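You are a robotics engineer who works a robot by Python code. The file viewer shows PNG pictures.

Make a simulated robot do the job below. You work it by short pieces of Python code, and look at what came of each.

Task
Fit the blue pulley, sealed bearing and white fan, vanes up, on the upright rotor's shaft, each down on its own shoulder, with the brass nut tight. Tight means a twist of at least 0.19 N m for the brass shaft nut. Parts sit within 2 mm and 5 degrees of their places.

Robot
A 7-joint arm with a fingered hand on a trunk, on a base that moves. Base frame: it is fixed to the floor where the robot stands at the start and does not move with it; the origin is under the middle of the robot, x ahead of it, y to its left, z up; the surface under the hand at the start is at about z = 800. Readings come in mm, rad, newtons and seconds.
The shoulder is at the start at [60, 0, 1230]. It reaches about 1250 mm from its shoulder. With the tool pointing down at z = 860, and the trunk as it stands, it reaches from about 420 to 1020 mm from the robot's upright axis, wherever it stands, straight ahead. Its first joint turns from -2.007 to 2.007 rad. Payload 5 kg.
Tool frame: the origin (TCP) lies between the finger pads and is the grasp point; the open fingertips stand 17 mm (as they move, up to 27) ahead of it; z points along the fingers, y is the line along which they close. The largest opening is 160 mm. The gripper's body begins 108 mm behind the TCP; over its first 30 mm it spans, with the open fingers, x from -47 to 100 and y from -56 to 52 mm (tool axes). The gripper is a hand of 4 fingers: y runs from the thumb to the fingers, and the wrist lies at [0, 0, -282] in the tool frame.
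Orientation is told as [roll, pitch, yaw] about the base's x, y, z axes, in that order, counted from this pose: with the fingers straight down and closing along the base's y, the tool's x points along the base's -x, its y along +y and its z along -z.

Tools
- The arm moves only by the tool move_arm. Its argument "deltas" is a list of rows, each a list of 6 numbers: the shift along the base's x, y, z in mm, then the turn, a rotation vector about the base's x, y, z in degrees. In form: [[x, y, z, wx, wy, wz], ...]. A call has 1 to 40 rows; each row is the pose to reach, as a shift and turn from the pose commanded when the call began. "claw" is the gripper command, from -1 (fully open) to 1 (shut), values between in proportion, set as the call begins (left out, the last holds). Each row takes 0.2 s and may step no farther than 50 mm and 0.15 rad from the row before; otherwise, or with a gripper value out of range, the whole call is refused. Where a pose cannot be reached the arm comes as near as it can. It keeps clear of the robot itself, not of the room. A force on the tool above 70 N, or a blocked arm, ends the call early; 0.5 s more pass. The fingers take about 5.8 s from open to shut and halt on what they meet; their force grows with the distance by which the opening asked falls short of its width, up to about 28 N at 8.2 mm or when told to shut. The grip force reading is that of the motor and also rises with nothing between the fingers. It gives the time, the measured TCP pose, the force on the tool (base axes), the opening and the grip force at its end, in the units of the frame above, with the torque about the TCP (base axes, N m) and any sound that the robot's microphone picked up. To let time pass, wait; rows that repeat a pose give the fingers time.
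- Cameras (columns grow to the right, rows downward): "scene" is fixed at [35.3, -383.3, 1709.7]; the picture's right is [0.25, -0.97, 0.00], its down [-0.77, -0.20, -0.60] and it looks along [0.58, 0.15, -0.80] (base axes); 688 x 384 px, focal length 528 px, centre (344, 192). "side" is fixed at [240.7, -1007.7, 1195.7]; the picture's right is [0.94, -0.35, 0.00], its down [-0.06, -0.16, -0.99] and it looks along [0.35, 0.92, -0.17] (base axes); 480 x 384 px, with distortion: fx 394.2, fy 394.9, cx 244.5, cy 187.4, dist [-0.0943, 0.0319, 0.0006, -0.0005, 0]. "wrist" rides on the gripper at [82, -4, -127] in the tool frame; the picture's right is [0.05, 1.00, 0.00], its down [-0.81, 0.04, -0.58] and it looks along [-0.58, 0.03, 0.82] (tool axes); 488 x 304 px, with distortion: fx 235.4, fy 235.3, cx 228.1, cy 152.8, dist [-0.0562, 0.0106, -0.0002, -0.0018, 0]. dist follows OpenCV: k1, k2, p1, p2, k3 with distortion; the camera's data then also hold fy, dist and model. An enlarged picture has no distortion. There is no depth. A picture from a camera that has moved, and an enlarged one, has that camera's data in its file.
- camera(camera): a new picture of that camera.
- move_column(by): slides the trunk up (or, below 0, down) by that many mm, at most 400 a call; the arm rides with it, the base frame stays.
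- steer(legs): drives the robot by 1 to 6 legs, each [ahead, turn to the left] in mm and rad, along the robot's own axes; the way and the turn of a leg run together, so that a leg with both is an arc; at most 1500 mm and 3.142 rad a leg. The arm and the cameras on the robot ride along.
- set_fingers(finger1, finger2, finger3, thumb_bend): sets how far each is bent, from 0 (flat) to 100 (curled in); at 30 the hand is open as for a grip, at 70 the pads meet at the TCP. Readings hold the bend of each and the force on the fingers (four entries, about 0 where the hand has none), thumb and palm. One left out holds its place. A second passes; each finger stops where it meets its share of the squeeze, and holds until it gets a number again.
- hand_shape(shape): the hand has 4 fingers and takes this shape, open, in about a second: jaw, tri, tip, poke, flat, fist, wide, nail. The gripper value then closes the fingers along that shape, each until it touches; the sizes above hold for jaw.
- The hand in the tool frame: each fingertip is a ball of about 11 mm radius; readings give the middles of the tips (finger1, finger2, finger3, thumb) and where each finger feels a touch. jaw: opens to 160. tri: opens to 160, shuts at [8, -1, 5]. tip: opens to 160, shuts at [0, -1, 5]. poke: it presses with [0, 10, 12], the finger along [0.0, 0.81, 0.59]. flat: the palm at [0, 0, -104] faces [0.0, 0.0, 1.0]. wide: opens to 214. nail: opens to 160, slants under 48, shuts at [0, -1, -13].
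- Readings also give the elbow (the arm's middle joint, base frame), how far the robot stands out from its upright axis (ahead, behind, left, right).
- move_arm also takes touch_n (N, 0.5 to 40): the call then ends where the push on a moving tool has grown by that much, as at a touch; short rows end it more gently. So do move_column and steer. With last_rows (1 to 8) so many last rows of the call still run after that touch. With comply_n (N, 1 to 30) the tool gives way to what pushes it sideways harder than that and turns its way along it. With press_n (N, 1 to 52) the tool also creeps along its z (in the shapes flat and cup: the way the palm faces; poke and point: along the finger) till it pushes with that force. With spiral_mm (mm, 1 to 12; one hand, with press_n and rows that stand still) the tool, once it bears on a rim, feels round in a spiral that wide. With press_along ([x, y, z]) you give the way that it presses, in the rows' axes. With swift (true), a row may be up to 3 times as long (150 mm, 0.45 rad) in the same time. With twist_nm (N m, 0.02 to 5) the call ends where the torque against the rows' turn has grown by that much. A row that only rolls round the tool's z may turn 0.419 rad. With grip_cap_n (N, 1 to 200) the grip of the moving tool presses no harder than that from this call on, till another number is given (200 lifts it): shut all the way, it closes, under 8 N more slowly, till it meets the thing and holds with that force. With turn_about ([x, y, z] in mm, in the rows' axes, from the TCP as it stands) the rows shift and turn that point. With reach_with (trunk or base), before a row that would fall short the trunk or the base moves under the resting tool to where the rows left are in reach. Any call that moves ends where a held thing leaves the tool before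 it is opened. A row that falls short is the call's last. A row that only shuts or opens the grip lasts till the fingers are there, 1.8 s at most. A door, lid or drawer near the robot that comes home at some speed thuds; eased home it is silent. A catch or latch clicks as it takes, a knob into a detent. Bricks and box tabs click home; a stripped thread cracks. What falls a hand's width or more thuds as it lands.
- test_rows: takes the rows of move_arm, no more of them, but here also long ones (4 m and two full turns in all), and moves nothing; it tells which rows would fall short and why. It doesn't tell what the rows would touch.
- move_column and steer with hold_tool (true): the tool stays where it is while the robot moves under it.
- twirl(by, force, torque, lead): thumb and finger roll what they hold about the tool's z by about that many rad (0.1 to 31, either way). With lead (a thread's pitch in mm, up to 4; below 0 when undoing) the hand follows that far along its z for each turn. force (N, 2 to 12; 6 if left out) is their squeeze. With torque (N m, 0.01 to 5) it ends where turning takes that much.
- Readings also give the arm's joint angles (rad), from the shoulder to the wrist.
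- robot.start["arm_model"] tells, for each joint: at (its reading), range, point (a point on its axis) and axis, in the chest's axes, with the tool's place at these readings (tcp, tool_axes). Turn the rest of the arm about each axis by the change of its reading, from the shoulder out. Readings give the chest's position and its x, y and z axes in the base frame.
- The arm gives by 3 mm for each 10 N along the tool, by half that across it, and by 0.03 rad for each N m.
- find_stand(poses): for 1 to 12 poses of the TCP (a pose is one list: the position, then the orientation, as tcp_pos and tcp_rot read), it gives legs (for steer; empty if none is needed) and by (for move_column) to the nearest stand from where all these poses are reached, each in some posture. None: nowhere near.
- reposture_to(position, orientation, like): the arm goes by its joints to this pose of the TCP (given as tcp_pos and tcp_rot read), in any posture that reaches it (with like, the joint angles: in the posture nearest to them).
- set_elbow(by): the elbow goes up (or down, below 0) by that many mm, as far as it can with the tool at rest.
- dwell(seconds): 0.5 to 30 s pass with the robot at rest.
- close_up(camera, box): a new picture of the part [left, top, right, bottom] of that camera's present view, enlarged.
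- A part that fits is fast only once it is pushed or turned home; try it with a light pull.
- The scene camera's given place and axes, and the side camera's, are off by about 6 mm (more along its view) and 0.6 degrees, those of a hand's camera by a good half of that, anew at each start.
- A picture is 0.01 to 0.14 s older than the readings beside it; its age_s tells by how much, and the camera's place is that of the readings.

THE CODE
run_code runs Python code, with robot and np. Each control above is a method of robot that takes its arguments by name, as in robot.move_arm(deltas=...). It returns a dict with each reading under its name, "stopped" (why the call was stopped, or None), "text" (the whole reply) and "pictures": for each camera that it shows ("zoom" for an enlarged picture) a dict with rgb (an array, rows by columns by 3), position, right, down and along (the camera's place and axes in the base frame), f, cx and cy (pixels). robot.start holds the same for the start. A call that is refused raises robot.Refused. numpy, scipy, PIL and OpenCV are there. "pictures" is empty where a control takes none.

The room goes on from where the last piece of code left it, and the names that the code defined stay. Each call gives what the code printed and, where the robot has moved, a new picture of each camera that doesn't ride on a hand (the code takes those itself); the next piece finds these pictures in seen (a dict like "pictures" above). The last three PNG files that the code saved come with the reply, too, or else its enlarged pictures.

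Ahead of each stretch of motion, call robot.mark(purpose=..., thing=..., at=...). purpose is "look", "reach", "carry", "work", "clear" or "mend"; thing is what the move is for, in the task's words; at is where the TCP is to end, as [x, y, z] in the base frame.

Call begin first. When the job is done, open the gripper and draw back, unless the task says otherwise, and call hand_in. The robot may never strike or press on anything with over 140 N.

Request:
begin()

```text
The code runs in /workdir/runs/start0.
t: 0.0
tcp_pos: [664.7, -299.5, 1227.7]
tcp_rot: [-0.001, 0.001, 0.0]
ft_force: [0.2, 0.5, 0.7]
ft_torque: [0.0, -0.02, 0.01]
width: 160.2
grasp_force: 0.0
shape: jaw
bend: [30.0, 30.0, 30.0, 30.0]
finger forces: [0.0, 0.0, 0.0, 0.0, 0.0, 0.0]
fingertips: [[30.6, 89.9, 6.9], [-0.6, 89.9, 6.9], [-30.0, 90.7, 7.4], [-0.5, -92.1, 4.9]]
joint angles: [0.559, 0.415, 0.131, 1.606, -0.058, 1.124, -1.984]
elbow: [268.1, -125.2, 1668.6]
trunk travel left (down, up): [-585.0, 405.0]
robot x, y, heading: [-0.2, 1.1, -0.002]
stands out: [725.0, 310.0, 350.0, 408.0]
chest position: [-0.2, 0.2, 1229.0]
chest axes: [[1.0, 0.0, -0.0001], [0.0, 1.0, 0.0], [0.0001, 0.0, 1.0]]
at 0 s; pictures: scene, side
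```

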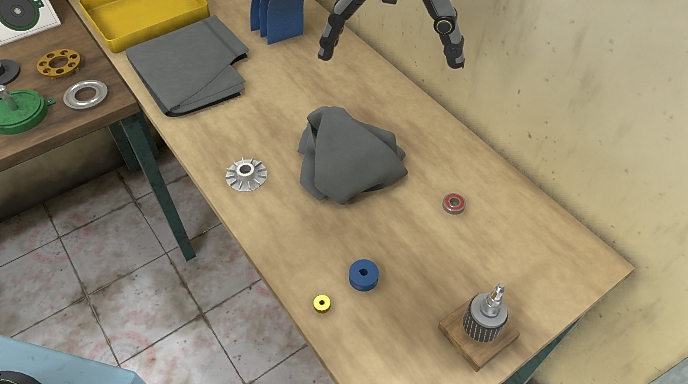

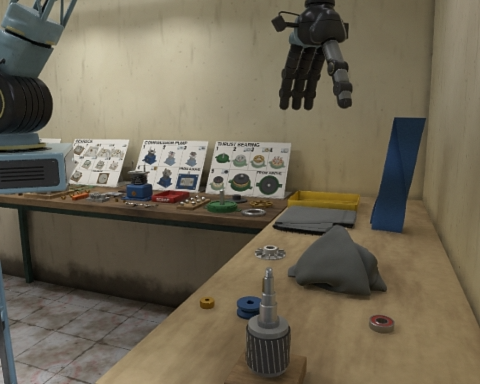

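```python
from PIL import Image
import json
print(robot.start.keys())
print(robot.start['arm_model'])
for k,v in robot.start['pictures'].items():
    print(k,{a:b for a,b in v.items() if a!='rgb'})
def save(p,name,scale=1):
    im=Image.fromarray(np.asarray(p['rgb']).astype(np.uint8))
    if scale!=1: im=im.resize((int(im.width*scale),int(im.height*scale)),Image.LANCZOS)
    im.save(name)
Z={}
def zoom(cam,box,name,scale=1):
    r=robot.close_up(camera=cam,box=box)
    p=r['pictures']['zoom']; Z[name]=p
    save(p,name+'.png',scale)
    print(name,p['rgb'].shape,{a:b for a,b in p.items() if a!='rgb'})
    return p
zoom('scene',[430,270,545,380],'s_rotor',1.5)
zoom('side',[215,255,325,384],'d_rotor',1.5)
zoom('side',[235,260,305,330],'d_shaft',1.5)
```

```text
dict_keys(['stopped', 'text', 't', 'tcp_pos', 'tcp_rot', 'ft_force', 'ft_torque', 'width', 'grasp_force', 'shape', 'bend', 'finger forces', 'fingertips', 'joint angles', 'elbow', 'trunk travel left (down, up)', 'robot x, y, heading', 'stands out', 'chest position', 'chest axes', 'pictures', 'arm_model'])
{'at': [0.55903, 0.41486, 0.1309, 1.60658, -0.05742, 1.12364, -1.98496], 'range': [[-1.95477, 1.95477], [-0.31416, 2.70526], [-2.56563, 2.56563], [0.03491, 2.56563], [-2.86234, 2.86234], [-2.00713, 2.00713], [-3.00197, 3.00197]], 'point': [[59.9, 0.1, -99.9], [59.9, 0.1, 0.1], [111.1, -32.0, 137.1], [266.7, -122.7, 439.7], [404.5, -185.9, 414.9], [663.2, -299.6, 279.5], [663.3, -299.5, 209.5]], 'axis': [[0.0001, 0.0, -1.0], [0.5304, 0.8478, 0.0], [0.3417, -0.2137, 0.9152], [0.4245, 0.9039, 0.0526], [0.8257, -0.3627, -0.432], [0.4025, 0.9154, 0.0008], [0.0008, 0.0005, -1.0]], 'slides': [False, False, False, False, False, False, False], 'tcp': [663.4, -299.4, -2.2], 'tool_axes': [[-1.0, 0.0, -0.0008], [0.0, 1.0, 0.0005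], [0.0008, 0.0005, -1.0]]}
scene {'position': array([  35.3, -383.3, 1709.7]), 'right': array([ 0.2537, -0.9673,  0.    ]), 'down': array([-0.7714, -0.2023, -0.6033]), 'along': array([ 0.5835,  0.153 , -0.7975]), 'f': 527.5, 'cx': 344.0, 'cy': 192.0, 'age_s': 0.035}
wrist {'position': array([ 580.1, -304.3, 1356.2]), 'right': array([-0.0502,  0.9988,  0.0018]), 'down': array([0.8149, 0.04  , 0.5782]), 'along': array([ 0.5774,  0.0305, -0.8159]), 'f': 235.4, 'cx': 228.1, 'cy': 152.8, 'fy': 235.3, 'dist': array([-0.0562,  0.0106, -0.0002, -0.0018,  0.    ]), 'model': 'radial', 'age_s': 0.029}
side {'position': array([  240.7, -1007.7,  1195.7]), 'right': array([ 0.9365, -0.3506,  0.    ]), 'down': array([-0.0594, -0.1588, -0.9855]), 'along': array([ 0.3455,  0.923 , -0.1696]), 'f': 394.2, 'cx': 244.5, 'cy': 187.4, 'fy': 394.9, 'dist': array([-0.0943,  0.0319,  0.0006, -0.0005,  0.    ]), 'model': 'radial', 'age_s': 0.025}
s_rotor (384, 688, 3) {'position': array([  35.3, -383.3, 1709.7]), 'right': array([ 0.2537, -0.9673,  0.    ]), 'down': array([-0.7714, -0.2023, -0.6033]), 'along': array([ 0.5835,  0.153 , -0.7975]), 'f': 1841.4, 'cx': -156.9, 'cy': -272.3, 'age_s': 0.035}
d_rotor (384, 480, 3) {'position': array([  240.7, -1007.7,  1195.7]), 'right': array([ 0.9365, -0.3506,  0.    ]), 'down': array([-0.0594, -0.1588, -0.9855]), 'along': array([ 0.3455,  0.923 , -0.1696]), 'f': 1132.9, 'cx': 164.4, 'cy': -194.6, 'age_s': 0.025}
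d_shaft (384, 480, 3) {'position': array([  240.7, -1007.7,  1195.7]), 'right': array([ 0.9365, -0.3506,  0.    ]), 'down': array([-0.0594, -0.1588, -0.9855]), 'along': array([ 0.3455,  0.923 , -0.1696]), 'f': 2114.7, 'cx': 100.9, 'cy': -390.2, 'age_s': 0.025}
at 0 s; pictures: s_rotor.png, d_rotor.png, d_shaft.png
```

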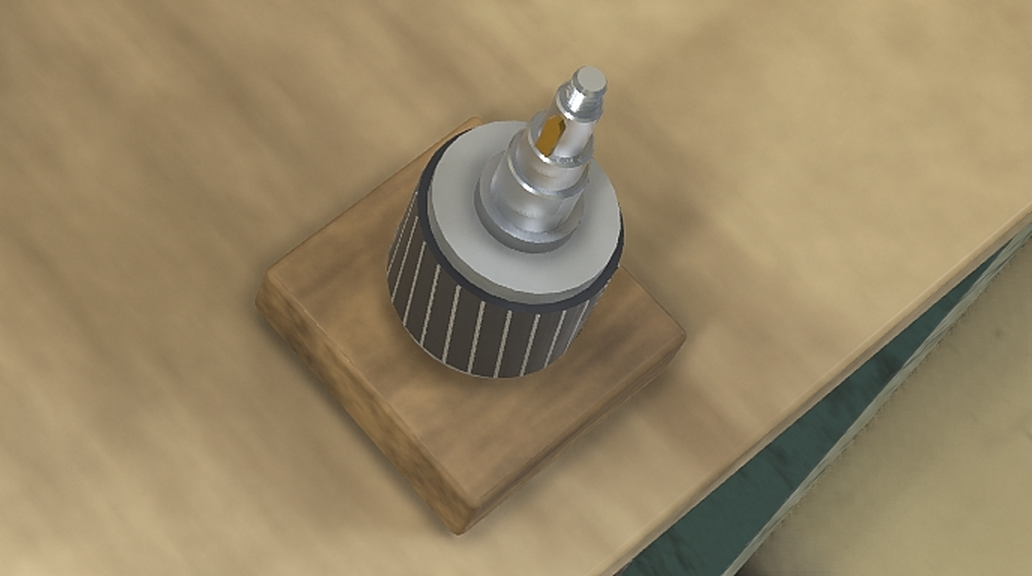

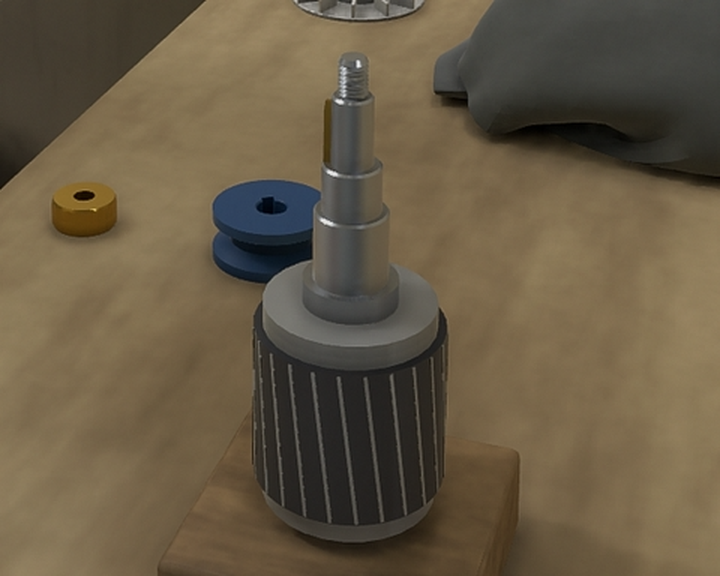

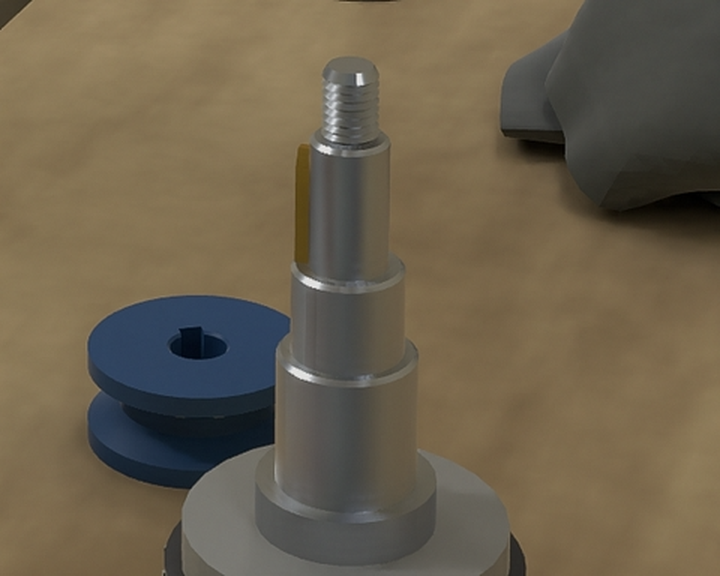

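```python
def zc(cam,u,v,name,k=6,scale=1.5):
    W,H={'scene':(688,384),'side':(480,384),'wrist':(488,304)}[cam]
    w,h=W/k,H/k
    l=min(max(u-w/2,0),W-w); t=min(max(v-h/2,0),H-h)
    return zoom(cam,[l,t,l+w,t+h],name,scale)
zc('scene',246,174,'s_fan')
zc('scene',345,287,'s_pul')
zc('scene',454,203,'s_bear')
```

```text
s_fan (384, 688, 3) {'position': array([  35.3, -383.3, 1709.7]), 'right': array([ 0.2537, -0.9673,  0.    ]), 'down': array([-0.7714, -0.2023, -0.6033]), 'along': array([ 0.5835,  0.153 , -0.7975]), 'f': 3164.9, 'cx': 932.0, 'cy': 300.0, 'age_s': 0.035}
s_pul (384, 688, 3) {'position': array([  35.3, -383.3, 1709.7]), 'right': array([ 0.2537, -0.9673,  0.    ]), 'down': array([-0.7714, -0.2023, -0.6033]), 'along': array([ 0.5835,  0.153 , -0.7975]), 'f': 3164.9, 'cx': 338.0, 'cy': -378.0, 'age_s': 0.035}
s_bear (384, 688, 3) {'position': array([  35.3, -383.3, 1709.7]), 'right': array([ 0.2537, -0.9673,  0.    ]), 'down': array([-0.7714, -0.2023, -0.6033]), 'along': array([ 0.5835,  0.153 , -0.7975]), 'f': 3164.9, 'cx': -316.0, 'cy': 126.0, 'age_s': 0.035}
at 0 s; pictures: s_fan.png, s_pul.png, s_bear.png
```

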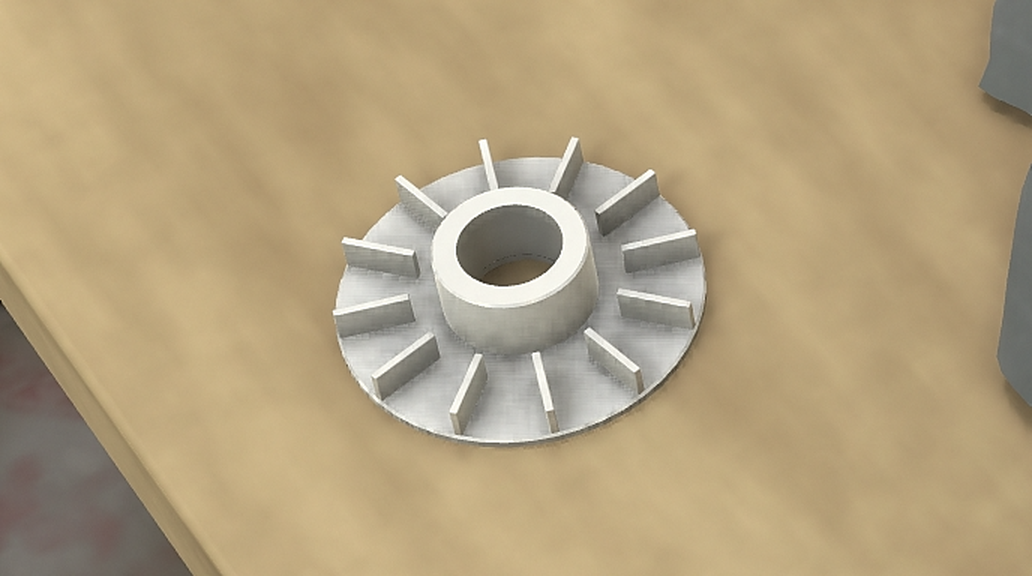

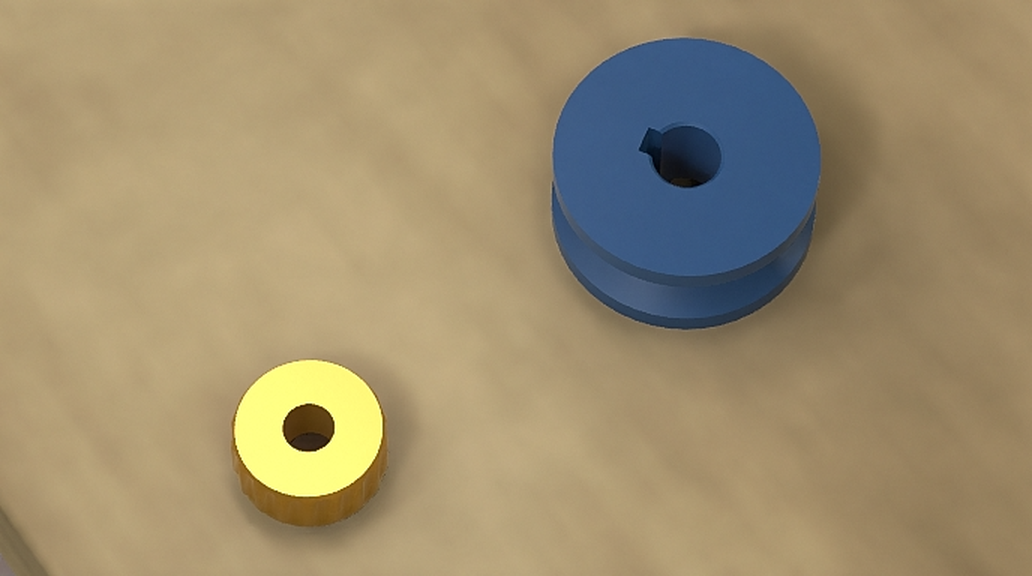

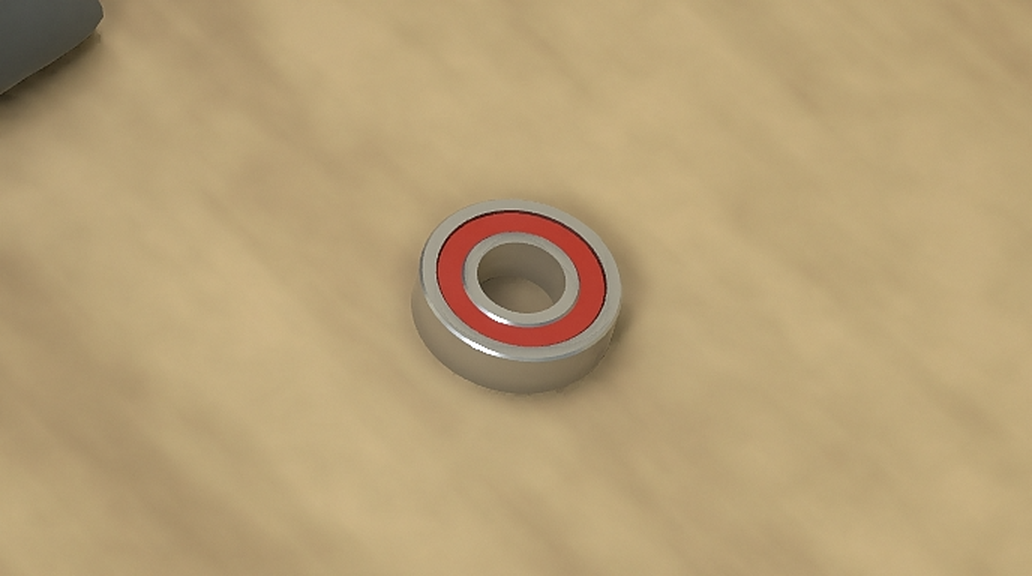

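```python
zc('side',270,252,'d_fan',scale=2)
zc('side',232,305,'d_pul',scale=2)
zc('side',381,323,'d_bear',scale=2)
```

```text
d_fan (384, 480, 3) {'position': array([  240.7, -1007.7,  1195.7]), 'right': array([ 0.9365, -0.3506,  0.    ]), 'down': array([-0.0594, -0.1588, -0.9855]), 'along': array([ 0.3455,  0.923 , -0.1696]), 'f': 2341.8, 'cx': 87.1, 'cy': -193.4, 'age_s': 0.025}
d_pul (384, 480, 3) {'position': array([  240.7, -1007.7,  1195.7]), 'right': array([ 0.9365, -0.3506,  0.    ]), 'down': array([-0.0594, -0.1588, -0.9855]), 'along': array([ 0.3455,  0.923 , -0.1696]), 'f': 2307.8, 'cx': 313.8, 'cy': -502.4, 'age_s': 0.025}
d_bear (384, 480, 3) {'position': array([  240.7, -1007.7,  1195.7]), 'right': array([ 0.9365, -0.3506,  0.    ]), 'down': array([-0.0594, -0.1588, -0.9855]), 'along': array([ 0.3455,  0.923 , -0.1696]), 'f': 2216.8, 'cx': -548.3, 'cy': -588.6, 'age_s': 0.025}
at 0 s; pictures: d_fan.png, d_pul.png, d_bear.png
```

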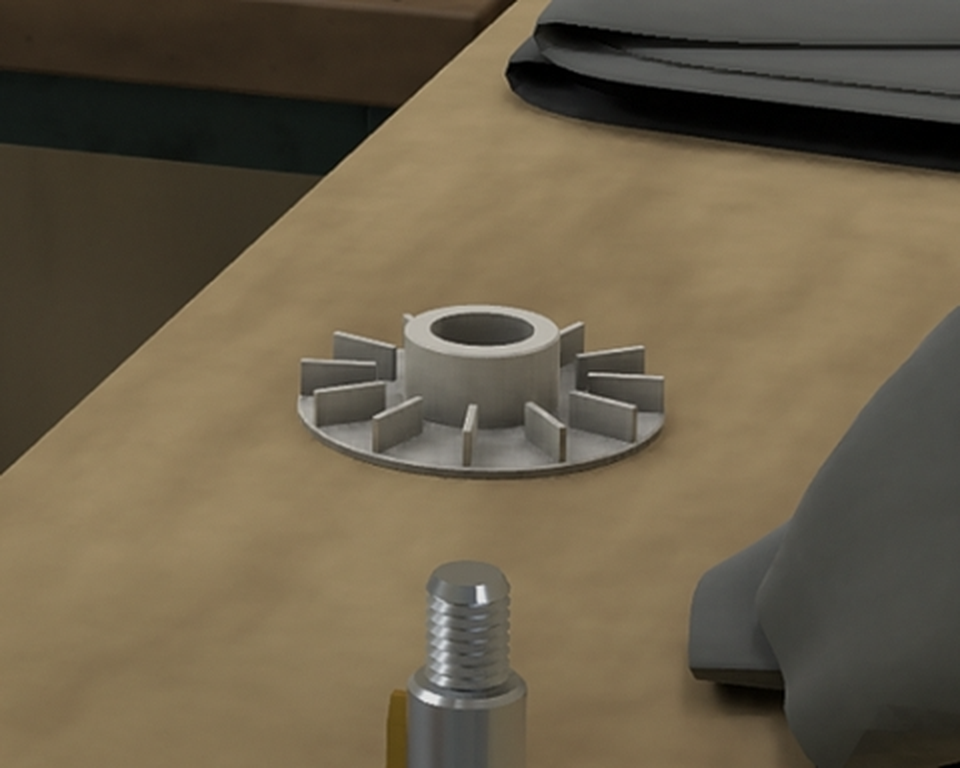

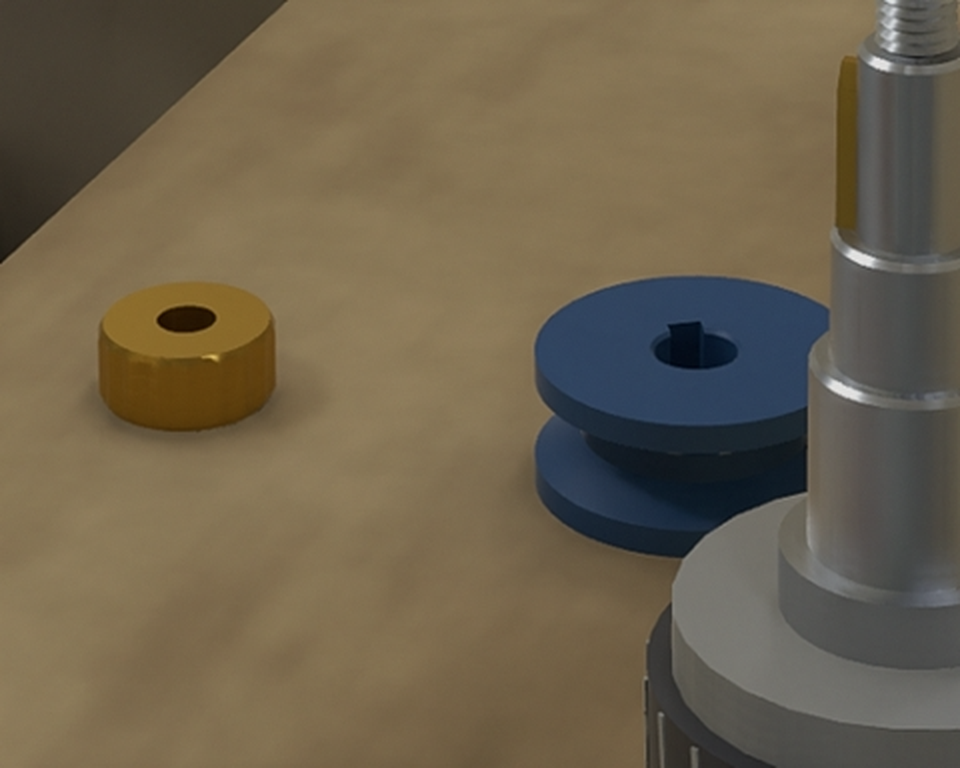

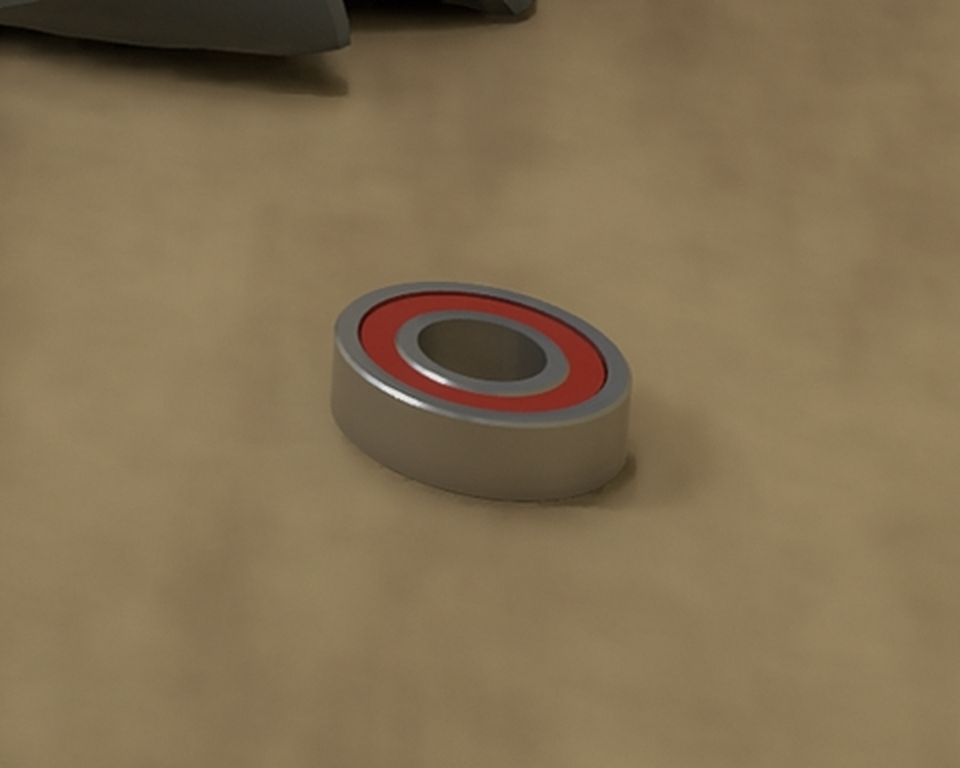

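```python
import cv2
from scipy.spatial.transform import Rotation as Rot
from scipy.optimize import least_squares
np.set_printoptions(precision=3,suppress=True,linewidth=150)
def ray(p,u,v):
    if 'dist' in p:
        K=np.array([[p['f'],0,p['cx']],[0,p.get('fy',p['f']),p['cy']],[0,0,1]])
        x,y=cv2.undistortPoints(np.array([[[u,v]]],float),K,np.array(p['dist']))[0,0]
    else:
        x,y=(u-p['cx'])/p['f'],(v-p['cy'])/p['f']
    d=x*np.array(p['right'])+y*np.array(p['down'])+np.array(p['along'])
    return np.array(p['position'],float),d/np.linalg.norm(d)
def onz(p,u,v,z):
    o,d=ray(p,u,v); return o+d*(z-o[2])/d[2]
def proj(p,X):
    X=np.atleast_2d(X)-np.array(p['position'])
    z=X@np.array(p['along']); x=X@np.array(p['right'])/z; y=X@np.array(p['down'])/z
    if 'dist' in p:
        k1,k2,p1,p2,k3=p['dist']; r2=x*x+y*y; s=1+k1*r2+k2*r2**2+k3*r2**3
        x,y=x*s+2*p1*x*y+p2*(r2+2*x*x), y*s+p1*(r2+2*y*y)+2*p2*x*y
    return np.stack([p['cx']+p['f']*x,p['cy']+p.get('fy',p['f'])*y],1)
def tri(rays):
    A=np.zeros((3,3));b=np.zeros(3)
    for o,d in rays:
        M=np.eye(3)-np.outer(d,d);A+=M;b+=M@o
    X=np.linalg.solve(A,b)
    return X,[np.linalg.norm(np.cross(X-o,d)) for o,d in rays]
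obs={'fan':[('s_fan',509.5/1.5,245.5/1.5),('d_fan',482.5/2,329/2)],
'pul':[('s_pul',686/1.5,155/1.5),('d_pul',695/2,349/2)],
'nut':[('s_pul',308.5/1.5,427.5/1.5),('d_pul',186.5/2,319/2)],
'bear':[('s_bear',521/1.5,277.5/1.5),('d_bear',482/2,350/2)],
'tip':[('s_rotor',590/1.5,79/1.5),('d_fan',468/2,574/2)]}
for k,v in obs.items():
    print(k,tri([ray(Z[n],a,b) for n,a,b in v]))
w0=robot.camera(camera='wrist')['pictures']['wrist']; save(w0,'w.png',2)
```

```text
fan (array([698.99 ,  12.285, 819.965]), [np.float64(5.916194868969419), np.float64(5.9161948689694865)])
pul (array([ 515.529, -297.762,  820.38 ]), [np.float64(3.9409755108369398), np.float64(3.9409755108367683)])
nut (array([ 439.483, -236.301,  811.268]), [np.float64(3.8568237812099877), np.float64(3.8568237812098496)])
bear (array([ 734.928, -444.385,  807.981]), [np.float64(4.758225226352284), np.float64(4.758225226352578)])
tip (array([ 457.444, -521.524,  986.222]), [np.float64(3.007368051872358), np.float64(3.0073680518721977)])
at 0 s; pictures: w.png
```

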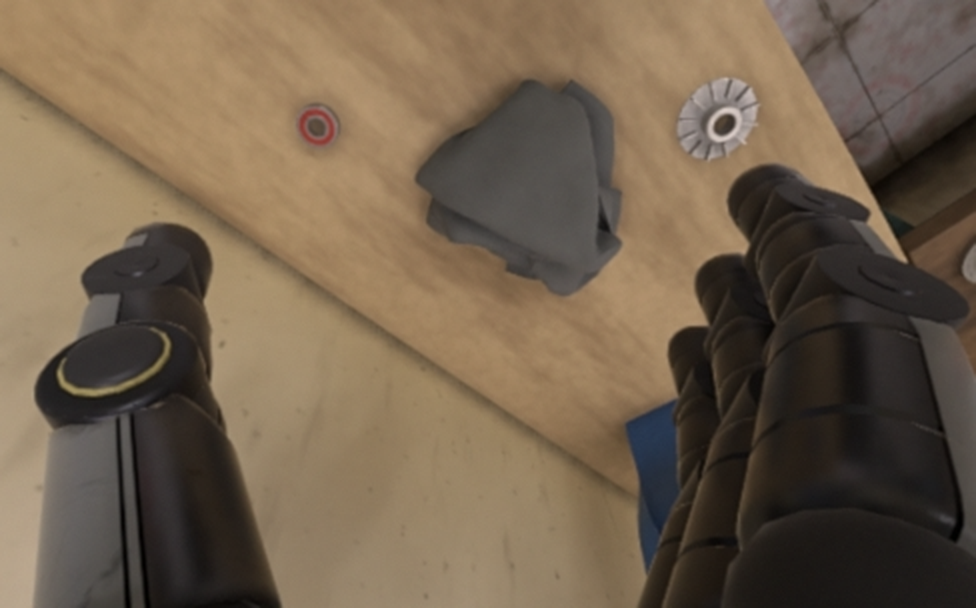

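```python
def zoom(cam,box,name,scale=1,show=True):
    r=robot.close_up(camera=cam,box=[float(b) for b in box])
    p=r['pictures']['zoom']; p['cam']=cam; Z[name]=p
    p['tcp']=(np.array(last['tcp_pos']),np.array(last['tcp_rot'])); p['tips']=np.array(last['fingertips'])
    if show: save(p,name+'.png',scale)
    return p
last=robot.start
for n,p in Z.items():
    p['cam']='scene' if n[0]=='s' else 'side'
def zc(cam,u,v,name,k=6,scale=2,show=True):
    W,H={'scene':(688,384),'side':(480,384),'wrist':(488,304)}[cam]
    w,h=W/k,H/k
    l=min(max(u-w/2,0),W-w); t=min(max(v-h/2,0),H-h)
    return zoom(cam,[l,t,l+w,t+h],name,scale,show)
zc('wrist',360,60,'w0_fan',k=5)
zc('wrist',159,63,'w0_bear')
zc('side',315,70,'d0_hand',k=4)
r=robot.close_up(camera='wrist',box=[0,0,488,304]); print(r.keys()); print(r['text'])
```

```text
dict_keys(['stopped', 'text', '0.93 times; it has an f, cx and cy of its own', 'pictures'])
0.93 times; it has an f, cx and cy of its own
at 0 s; pictures: w0_fan.png, w0_bear.png, d0_hand.png
```

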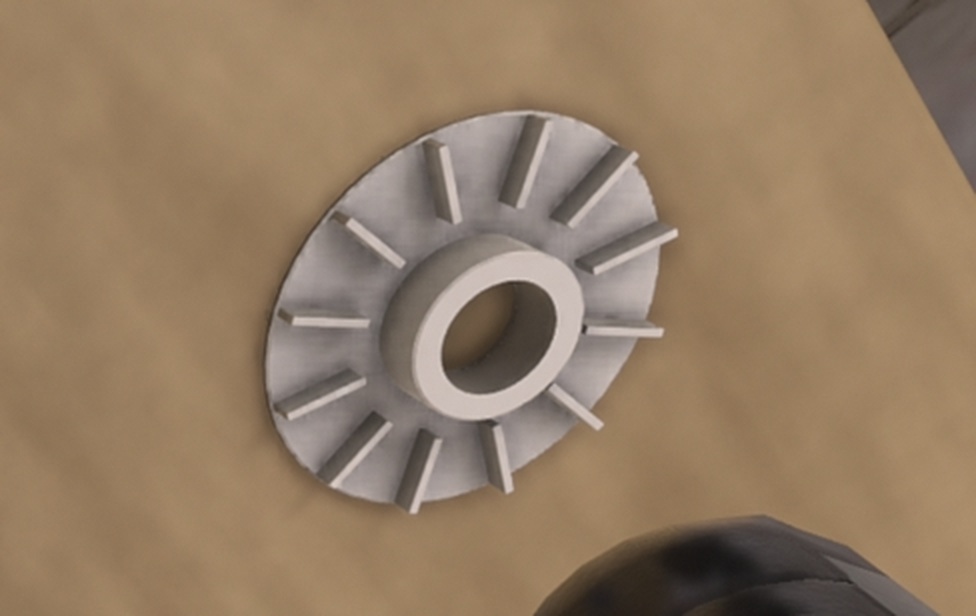

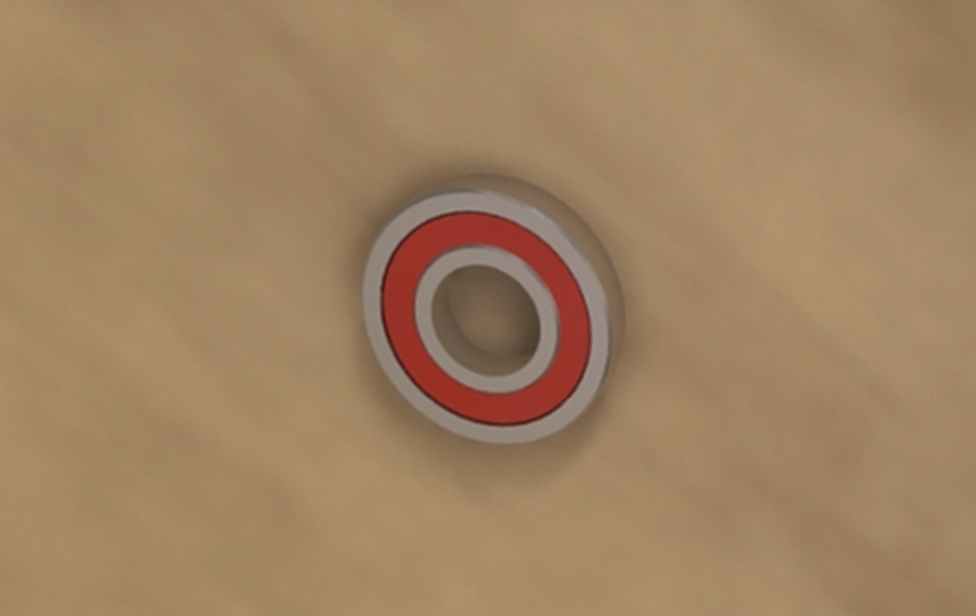

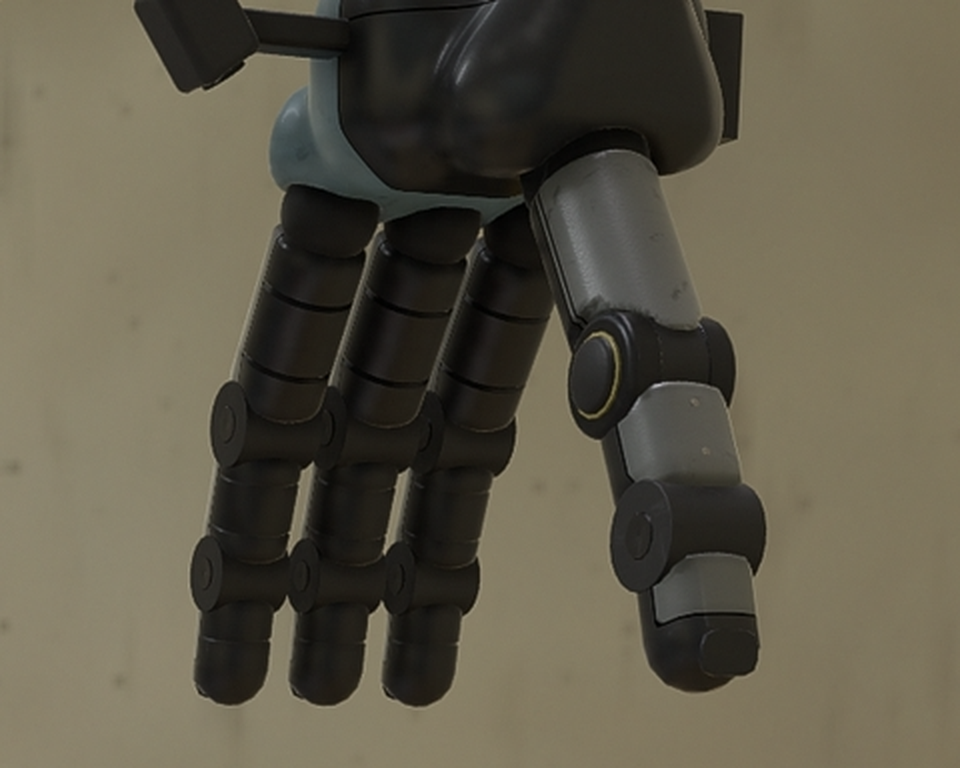

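```python
zc('scene',492,305,'s_shaft')
zc('side',268,297,'d_shaft')
zc('scene',450,40,'s0_thumb')
```

```text
at 0 s; pictures: s_shaft.png, d_shaft.png, s0_thumb.png
```

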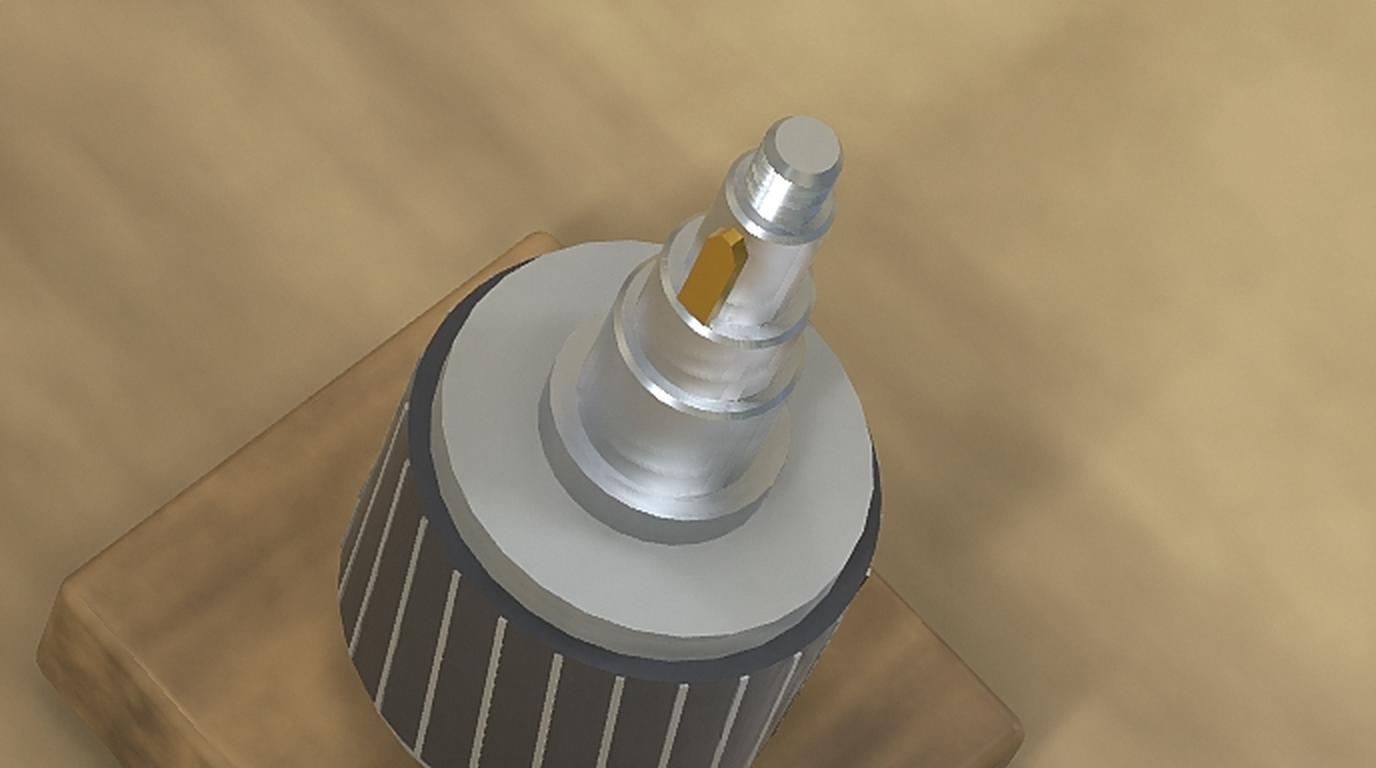

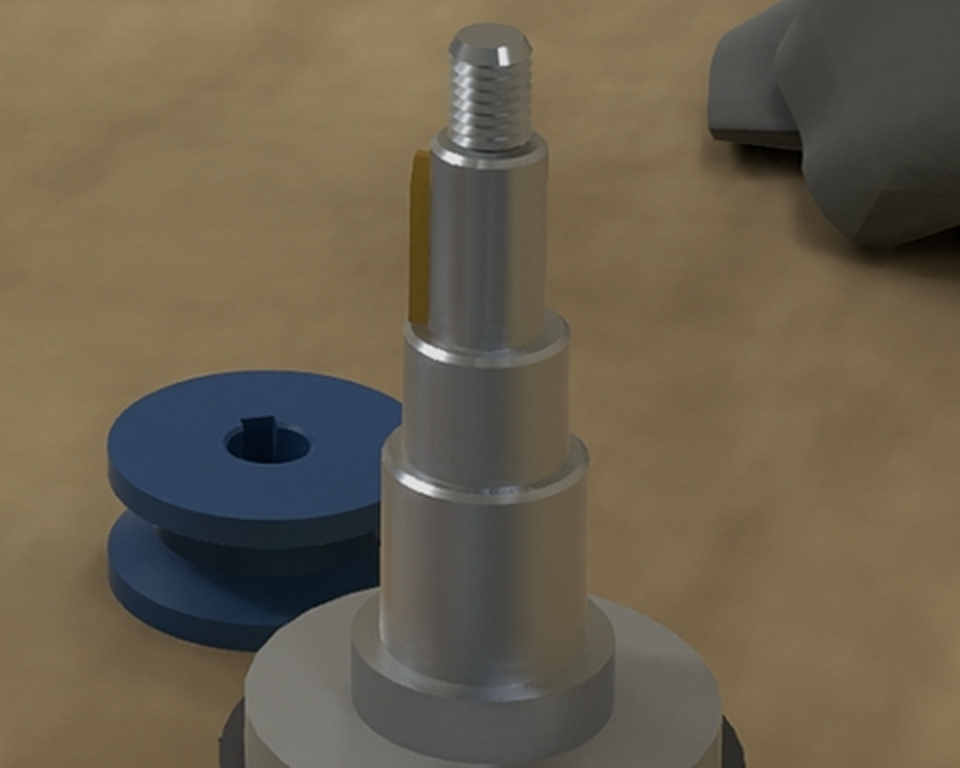

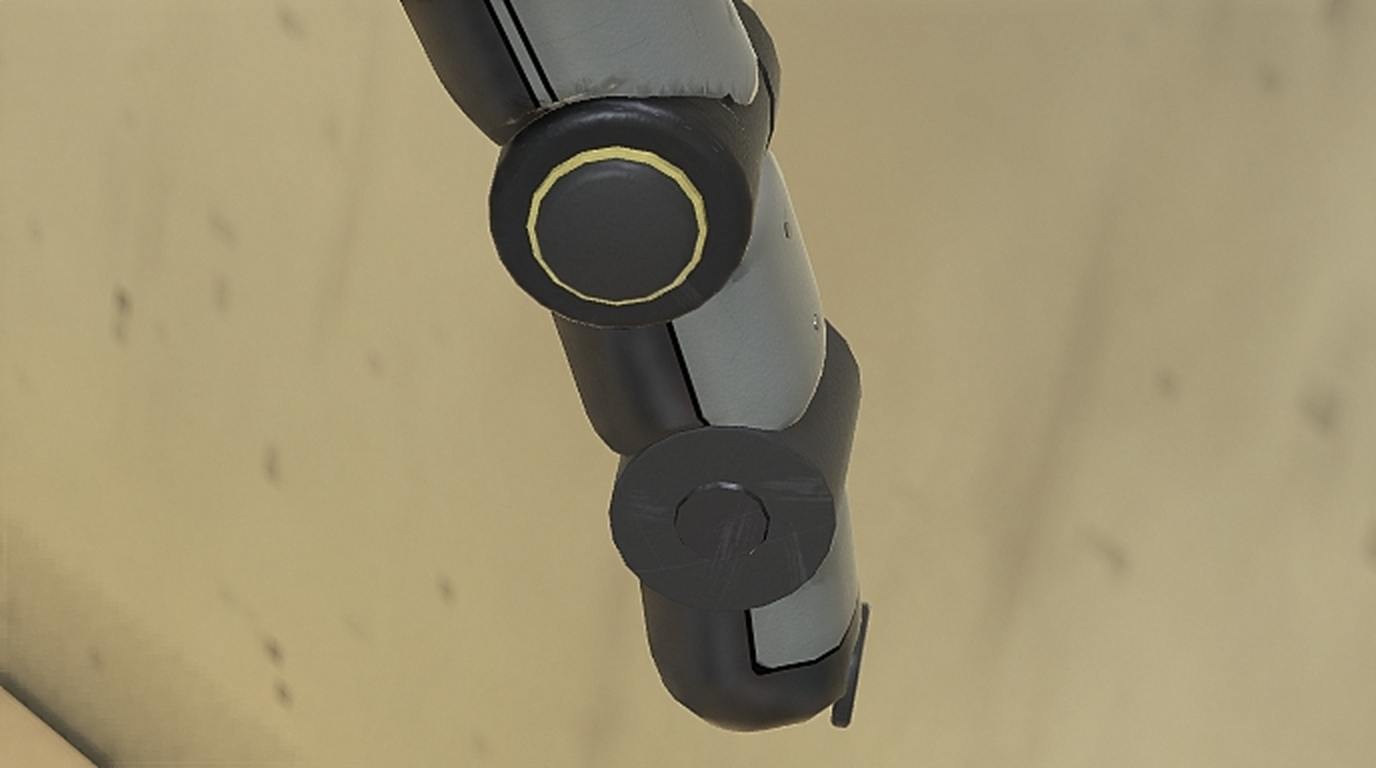

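```python
zc('scene',330,40,'s0_fing')
zc('wrist',70,160,'w0_thumb',k=2.5)
zc('wrist',375,130,'w0_fing',k=2.5)
```

```text
at 0 s; pictures: s0_fing.png, w0_thumb.png, w0_fing.png
```

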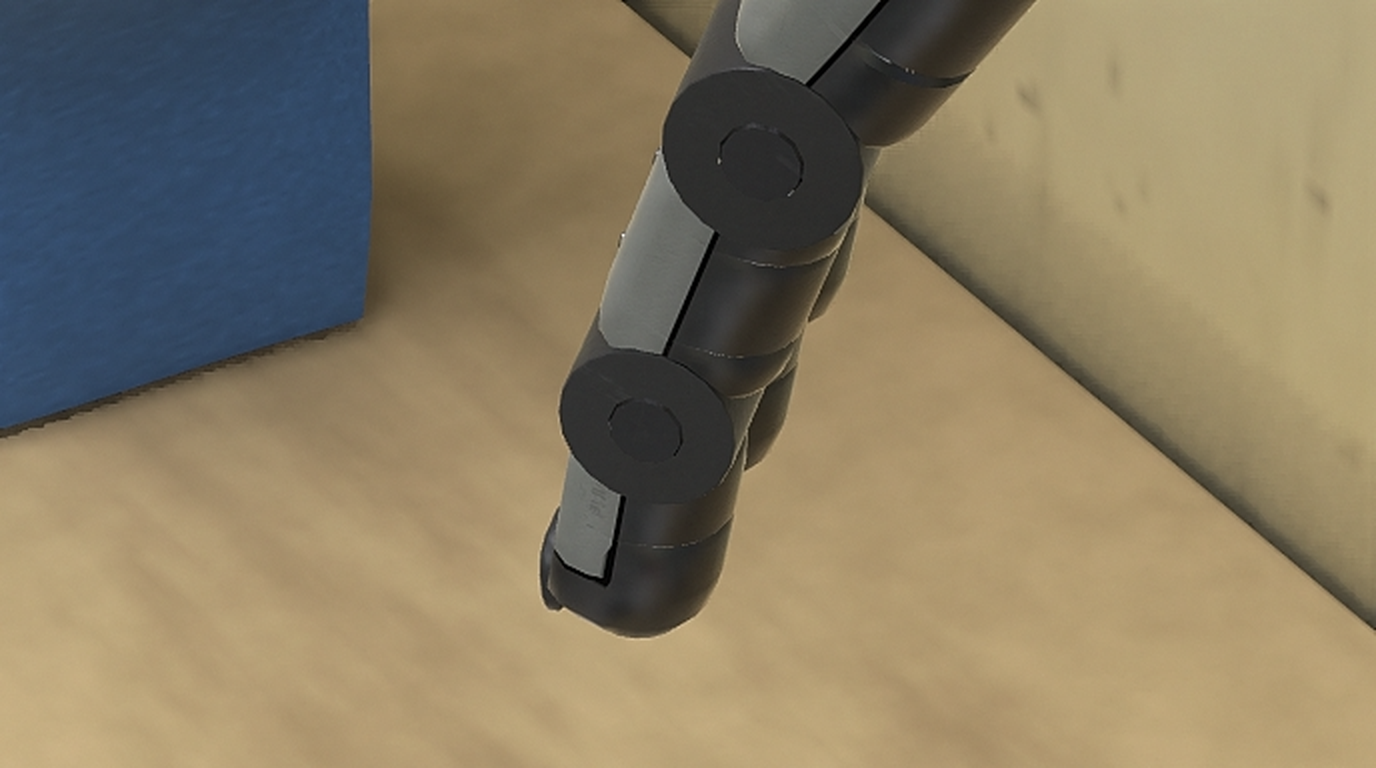

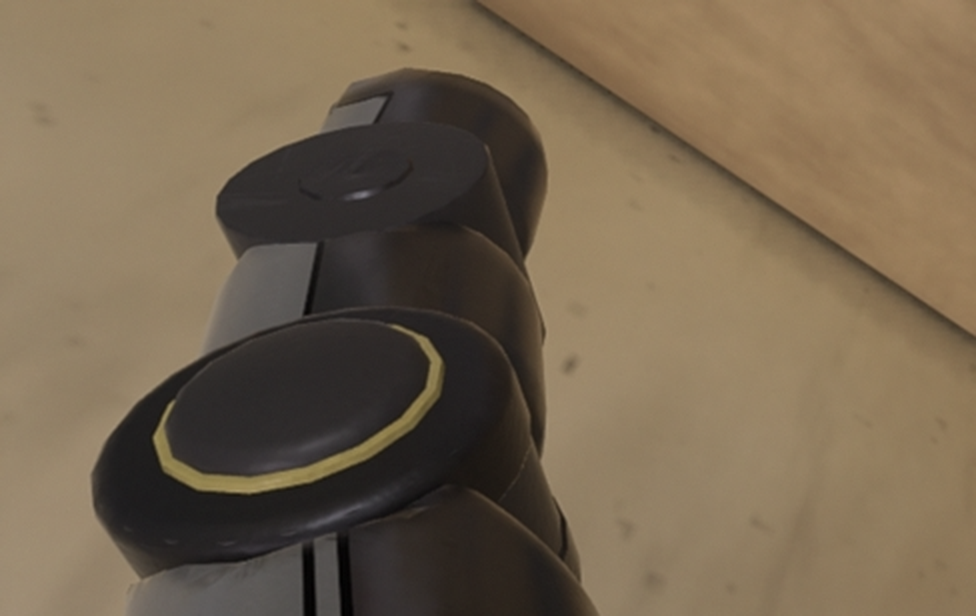

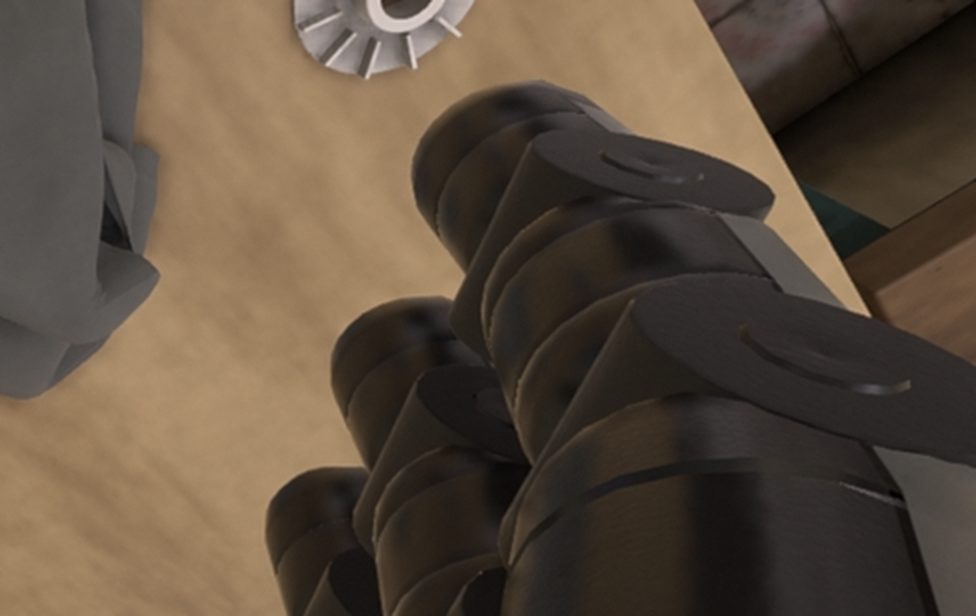

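```python
R0=np.diag([-1.,1,-1])
def Rt(rot): return Rot.from_euler('xyz',rot).as_matrix()@R0
def tipsW(r):
    return np.array(r['tcp_pos'])+np.array(r['fingertips'])@Rt(r['tcp_rot']).T
CAL={'scene':np.zeros(6),'side':np.zeros(6),'wrist':np.zeros(6)}
def cor(p,cal=None):
    c=(cal or CAL)[p['cam']]
    M=np.stack([p['right'],p['down'],p['along']],1)
    q={k:v for k,v in p.items()}
    q['position']=np.array(p['position'])+M@c[:3]
    M2=M@Rot.from_rotvec(np.radians(c[3:])).as_matrix()
    q['right'],q['down'],q['along']=M2.T
    return q
# point observations: name -> list of (picture,u,v,sigma_px)
OBS={k:[(n,a,b,0.7) for n,a,b in v] for k,v in obs.items()}
OBS['tip']=[('s_shaft',807/2,145/2,.7),('d_fan',468/2,574/2,.7),('d_shaft',490/2,38/2,.7)]
OBS['fan'].append(('w0_fan',499/2,337/2,.7))
OBS['bear'].append(('w0_bear',486/2,320/2,.7))
OBS['collar']=[('s_shaft',670/2,411/2,1.5),('d_shaft',483/2,640/2,1.5)]
OBS['ring']=[('s0_thumb',617/2,227/2,1.5),('d0_hand',598/2,376/2,1),('w0_thumb',303/2,394/2,4)]
OBS['tj']=[('s0_thumb',722/2,523/2,1.5),('d0_hand',637/2,535/2,1),('w0_thumb',355/2,171/2,2)]
OBS['fj1']=[('s0_fing',645/2,430/2,1.5),('d0_hand',204/2,574/2,1),('w0_fing',652/2,160/2,2)]
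OBS['fj2']=[('s0_fing',761/2,162/2,1.5),('d0_hand',226/2,425/2,1),('w0_fing',825/2,346/2,3)]
OBS['f1']=[('s0_fing',638/2,553/2,3),('d0_hand',231/2,668/2,1.5)]
OBS['f2']=[('d0_hand',326/2,668/2,1.5)]
OBS['f3']=[('d0_hand',420/2,669/2,1.5)]
OBS['th']=[('s0_thumb',752/2,628/2,3),('d0_hand',699/2,638/2,1.5)]
T=tipsW(robot.start)
PRI={'f1':(T[0],1),'f2':(T[1],1),'f3':(T[2],1),'th':(T[3],1)}
def bundle(verbose=True):
    global CAL,PT
    names=list(OBS)
    X0=[PRI[n][0] if n in PRI else tri([ray(cor(Z[a]),u,v) for a,u,v,s in OBS[n]])[0] for n in names]
    cams=['scene','side','wrist']
    sg=np.array([4,4,7,.4,.4,.4]*2+[2.3,2.3,4,.25,.25,.25])
    def f(x):
        cal={c:x[6*i:6*i+6] for i,c in enumerate(cams)}
        res=[x[:18]/sg]; cache={}
        for i,n in enumerate(names):
            X=x[18+3*i:21+3*i]
            for a,u,v,s in OBS[n]:
                if a not in cache: cache[a]=cor(Z[a],cal)
                res.append((proj(cache[a],X)[0]-[u,v])/s)
            if n in PRI: res.append((X-PRI[n][0])/PRI[n][1])
        return np.concatenate(res)
    s=least_squares(f,np.concatenate([CAL[c] for c in cams]+X0))
    sd=np.sqrt(np.diag(np.linalg.inv(s.jac.T@s.jac)))
    CAL={c:s.x[6*i:6*i+6] for i,c in enumerate(cams)}
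    PT={n:s.x[18+3*i:21+3*i] for i,n in enumerate(names)}
    if verbose:
        print('cost',s.cost,len(s.fun)-len(s.x))
        for i,c in enumerate(cams): print(c,CAL[c],sd[6*i:6*i+6])
        for i,n in enumerate(names): print(n,PT[n],sd[18+3*i:21+3*i],[(a,np.round(proj(cor(Z[a]),PT[n])[0]-[u,v],1).tolist()) for a,u,v,_ in OBS[n]])
bundle()
p=Z['w0_fan']; print((p['position']-p['tcp'][0])@Rt(p['tcp'][1]))
print(robot.find_stand(poses=[[699,12,830,0,0,0],[457,-521,1030,0,0,-0.2],[457,-521,930,0,0,-0.2],[735,-444,820,0,0,-.2],[515,-298,825,0,0,-1.3],[439,-236,815,0,0,-0.2]])['text'])
```

```text
cost 6.736007576879151 36
scene [ 2.036 -0.17   1.976  0.122  0.468  0.243] [2.306 2.267 3.803 0.156 0.166 0.156]
side [ 0.29   1.412  1.961 -0.321  0.018  0.061] [2.242 2.721 3.953 0.178 0.145 0.167]
wrist [-0.532  2.139  6.544 -0.017  0.005 -0.132] [0.914 0.81  0.976 0.163 0.151 0.16 ]
fan [700.557   2.533 818.069] [1.742 2.476 2.587] [('s_fan', [-0.0, -0.1]), ('d_fan', [0.0, 0.0]), ('w0_fan', [-0.1, -0.1])]
pul [ 516.317 -305.989  820.133] [1.51  1.465 2.143] [('s_pul', [-0.0, 0.1]), ('d_pul', [0.1, -0.1])]
nut [ 441.208 -244.234  810.38 ] [1.714 1.569 2.23 ] [('s_pul', [0.0, -0.1]), ('d_pul', [-0.1, 0.1])]
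bear [ 732.482 -453.187  809.752] [1.608 1.616 2.288] [('s_bear', [0.0, 0.1]), ('d_bear', [0.0, -0.1]), ('w0_bear', [0.0, 0.1])]
tip [ 457.313 -528.709  986.029] [1.473 1.591 1.619] [('s_shaft', [0.0, -0.0]), ('d_fan', [0.0, 0.4]), ('d_shaft', [-0.0, -0.4])]
collar [ 457.155 -528.866  908.375] [1.621 1.732 1.93 ] [('s_shaft', [0.0, -0.0]), ('d_shaft', [-0.0, 0.0])]
ring [ 650.015 -368.52  1283.779] [0.867 0.872 0.787] [('s0_thumb', [0.6, 0.0]), ('d0_hand', [-0.4, 0.1]), ('w0_thumb', [1.5, 1.6])]
tj [ 651.365 -386.064 1246.179] [0.851 0.897 0.763] [('s0_thumb', [-0.5, -0.2]), ('d0_hand', [0.4, 0.0]), ('w0_thumb', [-0.4, -0.8])]
fj1 [ 623.238 -212.888 1246.719] [0.847 1.003 0.762] [('s0_fing', [-0.2, 0.3]), ('d0_hand', [0.2, -0.3]), ('w0_fing', [-0.1, 0.0])]
fj2 [ 622.26  -227.421 1285.984] [0.854 0.968 0.783] [('s0_fing', [-0.3, 0.7]), ('d0_hand', [0.2, -0.5]), ('w0_fing', [-0.1, 0.9])]
f1 [ 633.817 -208.984 1220.644] [0.761 0.84  0.709] [('s0_fing', [1.8, -0.9]), ('d0_hand', [-0.3, 0.3])]
f2 [ 664.8   -209.352 1220.918] [0.811 0.95  0.75 ] [('d0_hand', [0.7, 0.3])]
f3 [ 695.078 -209.045 1220.711] [0.82  0.945 0.756] [('d0_hand', [-0.6, 0.7])]
th [ 664.918 -392.075 1222.468] [0.78  0.811 0.718] [('s0_thumb', [0.1, -2.4]), ('d0_hand', [-0.5, 0.5])]
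[  84.728   -4.928 -128.41 ]
legs: [[75.0, 0.0]]
by: 0.0
at 0 s; pictures: scene, side
```

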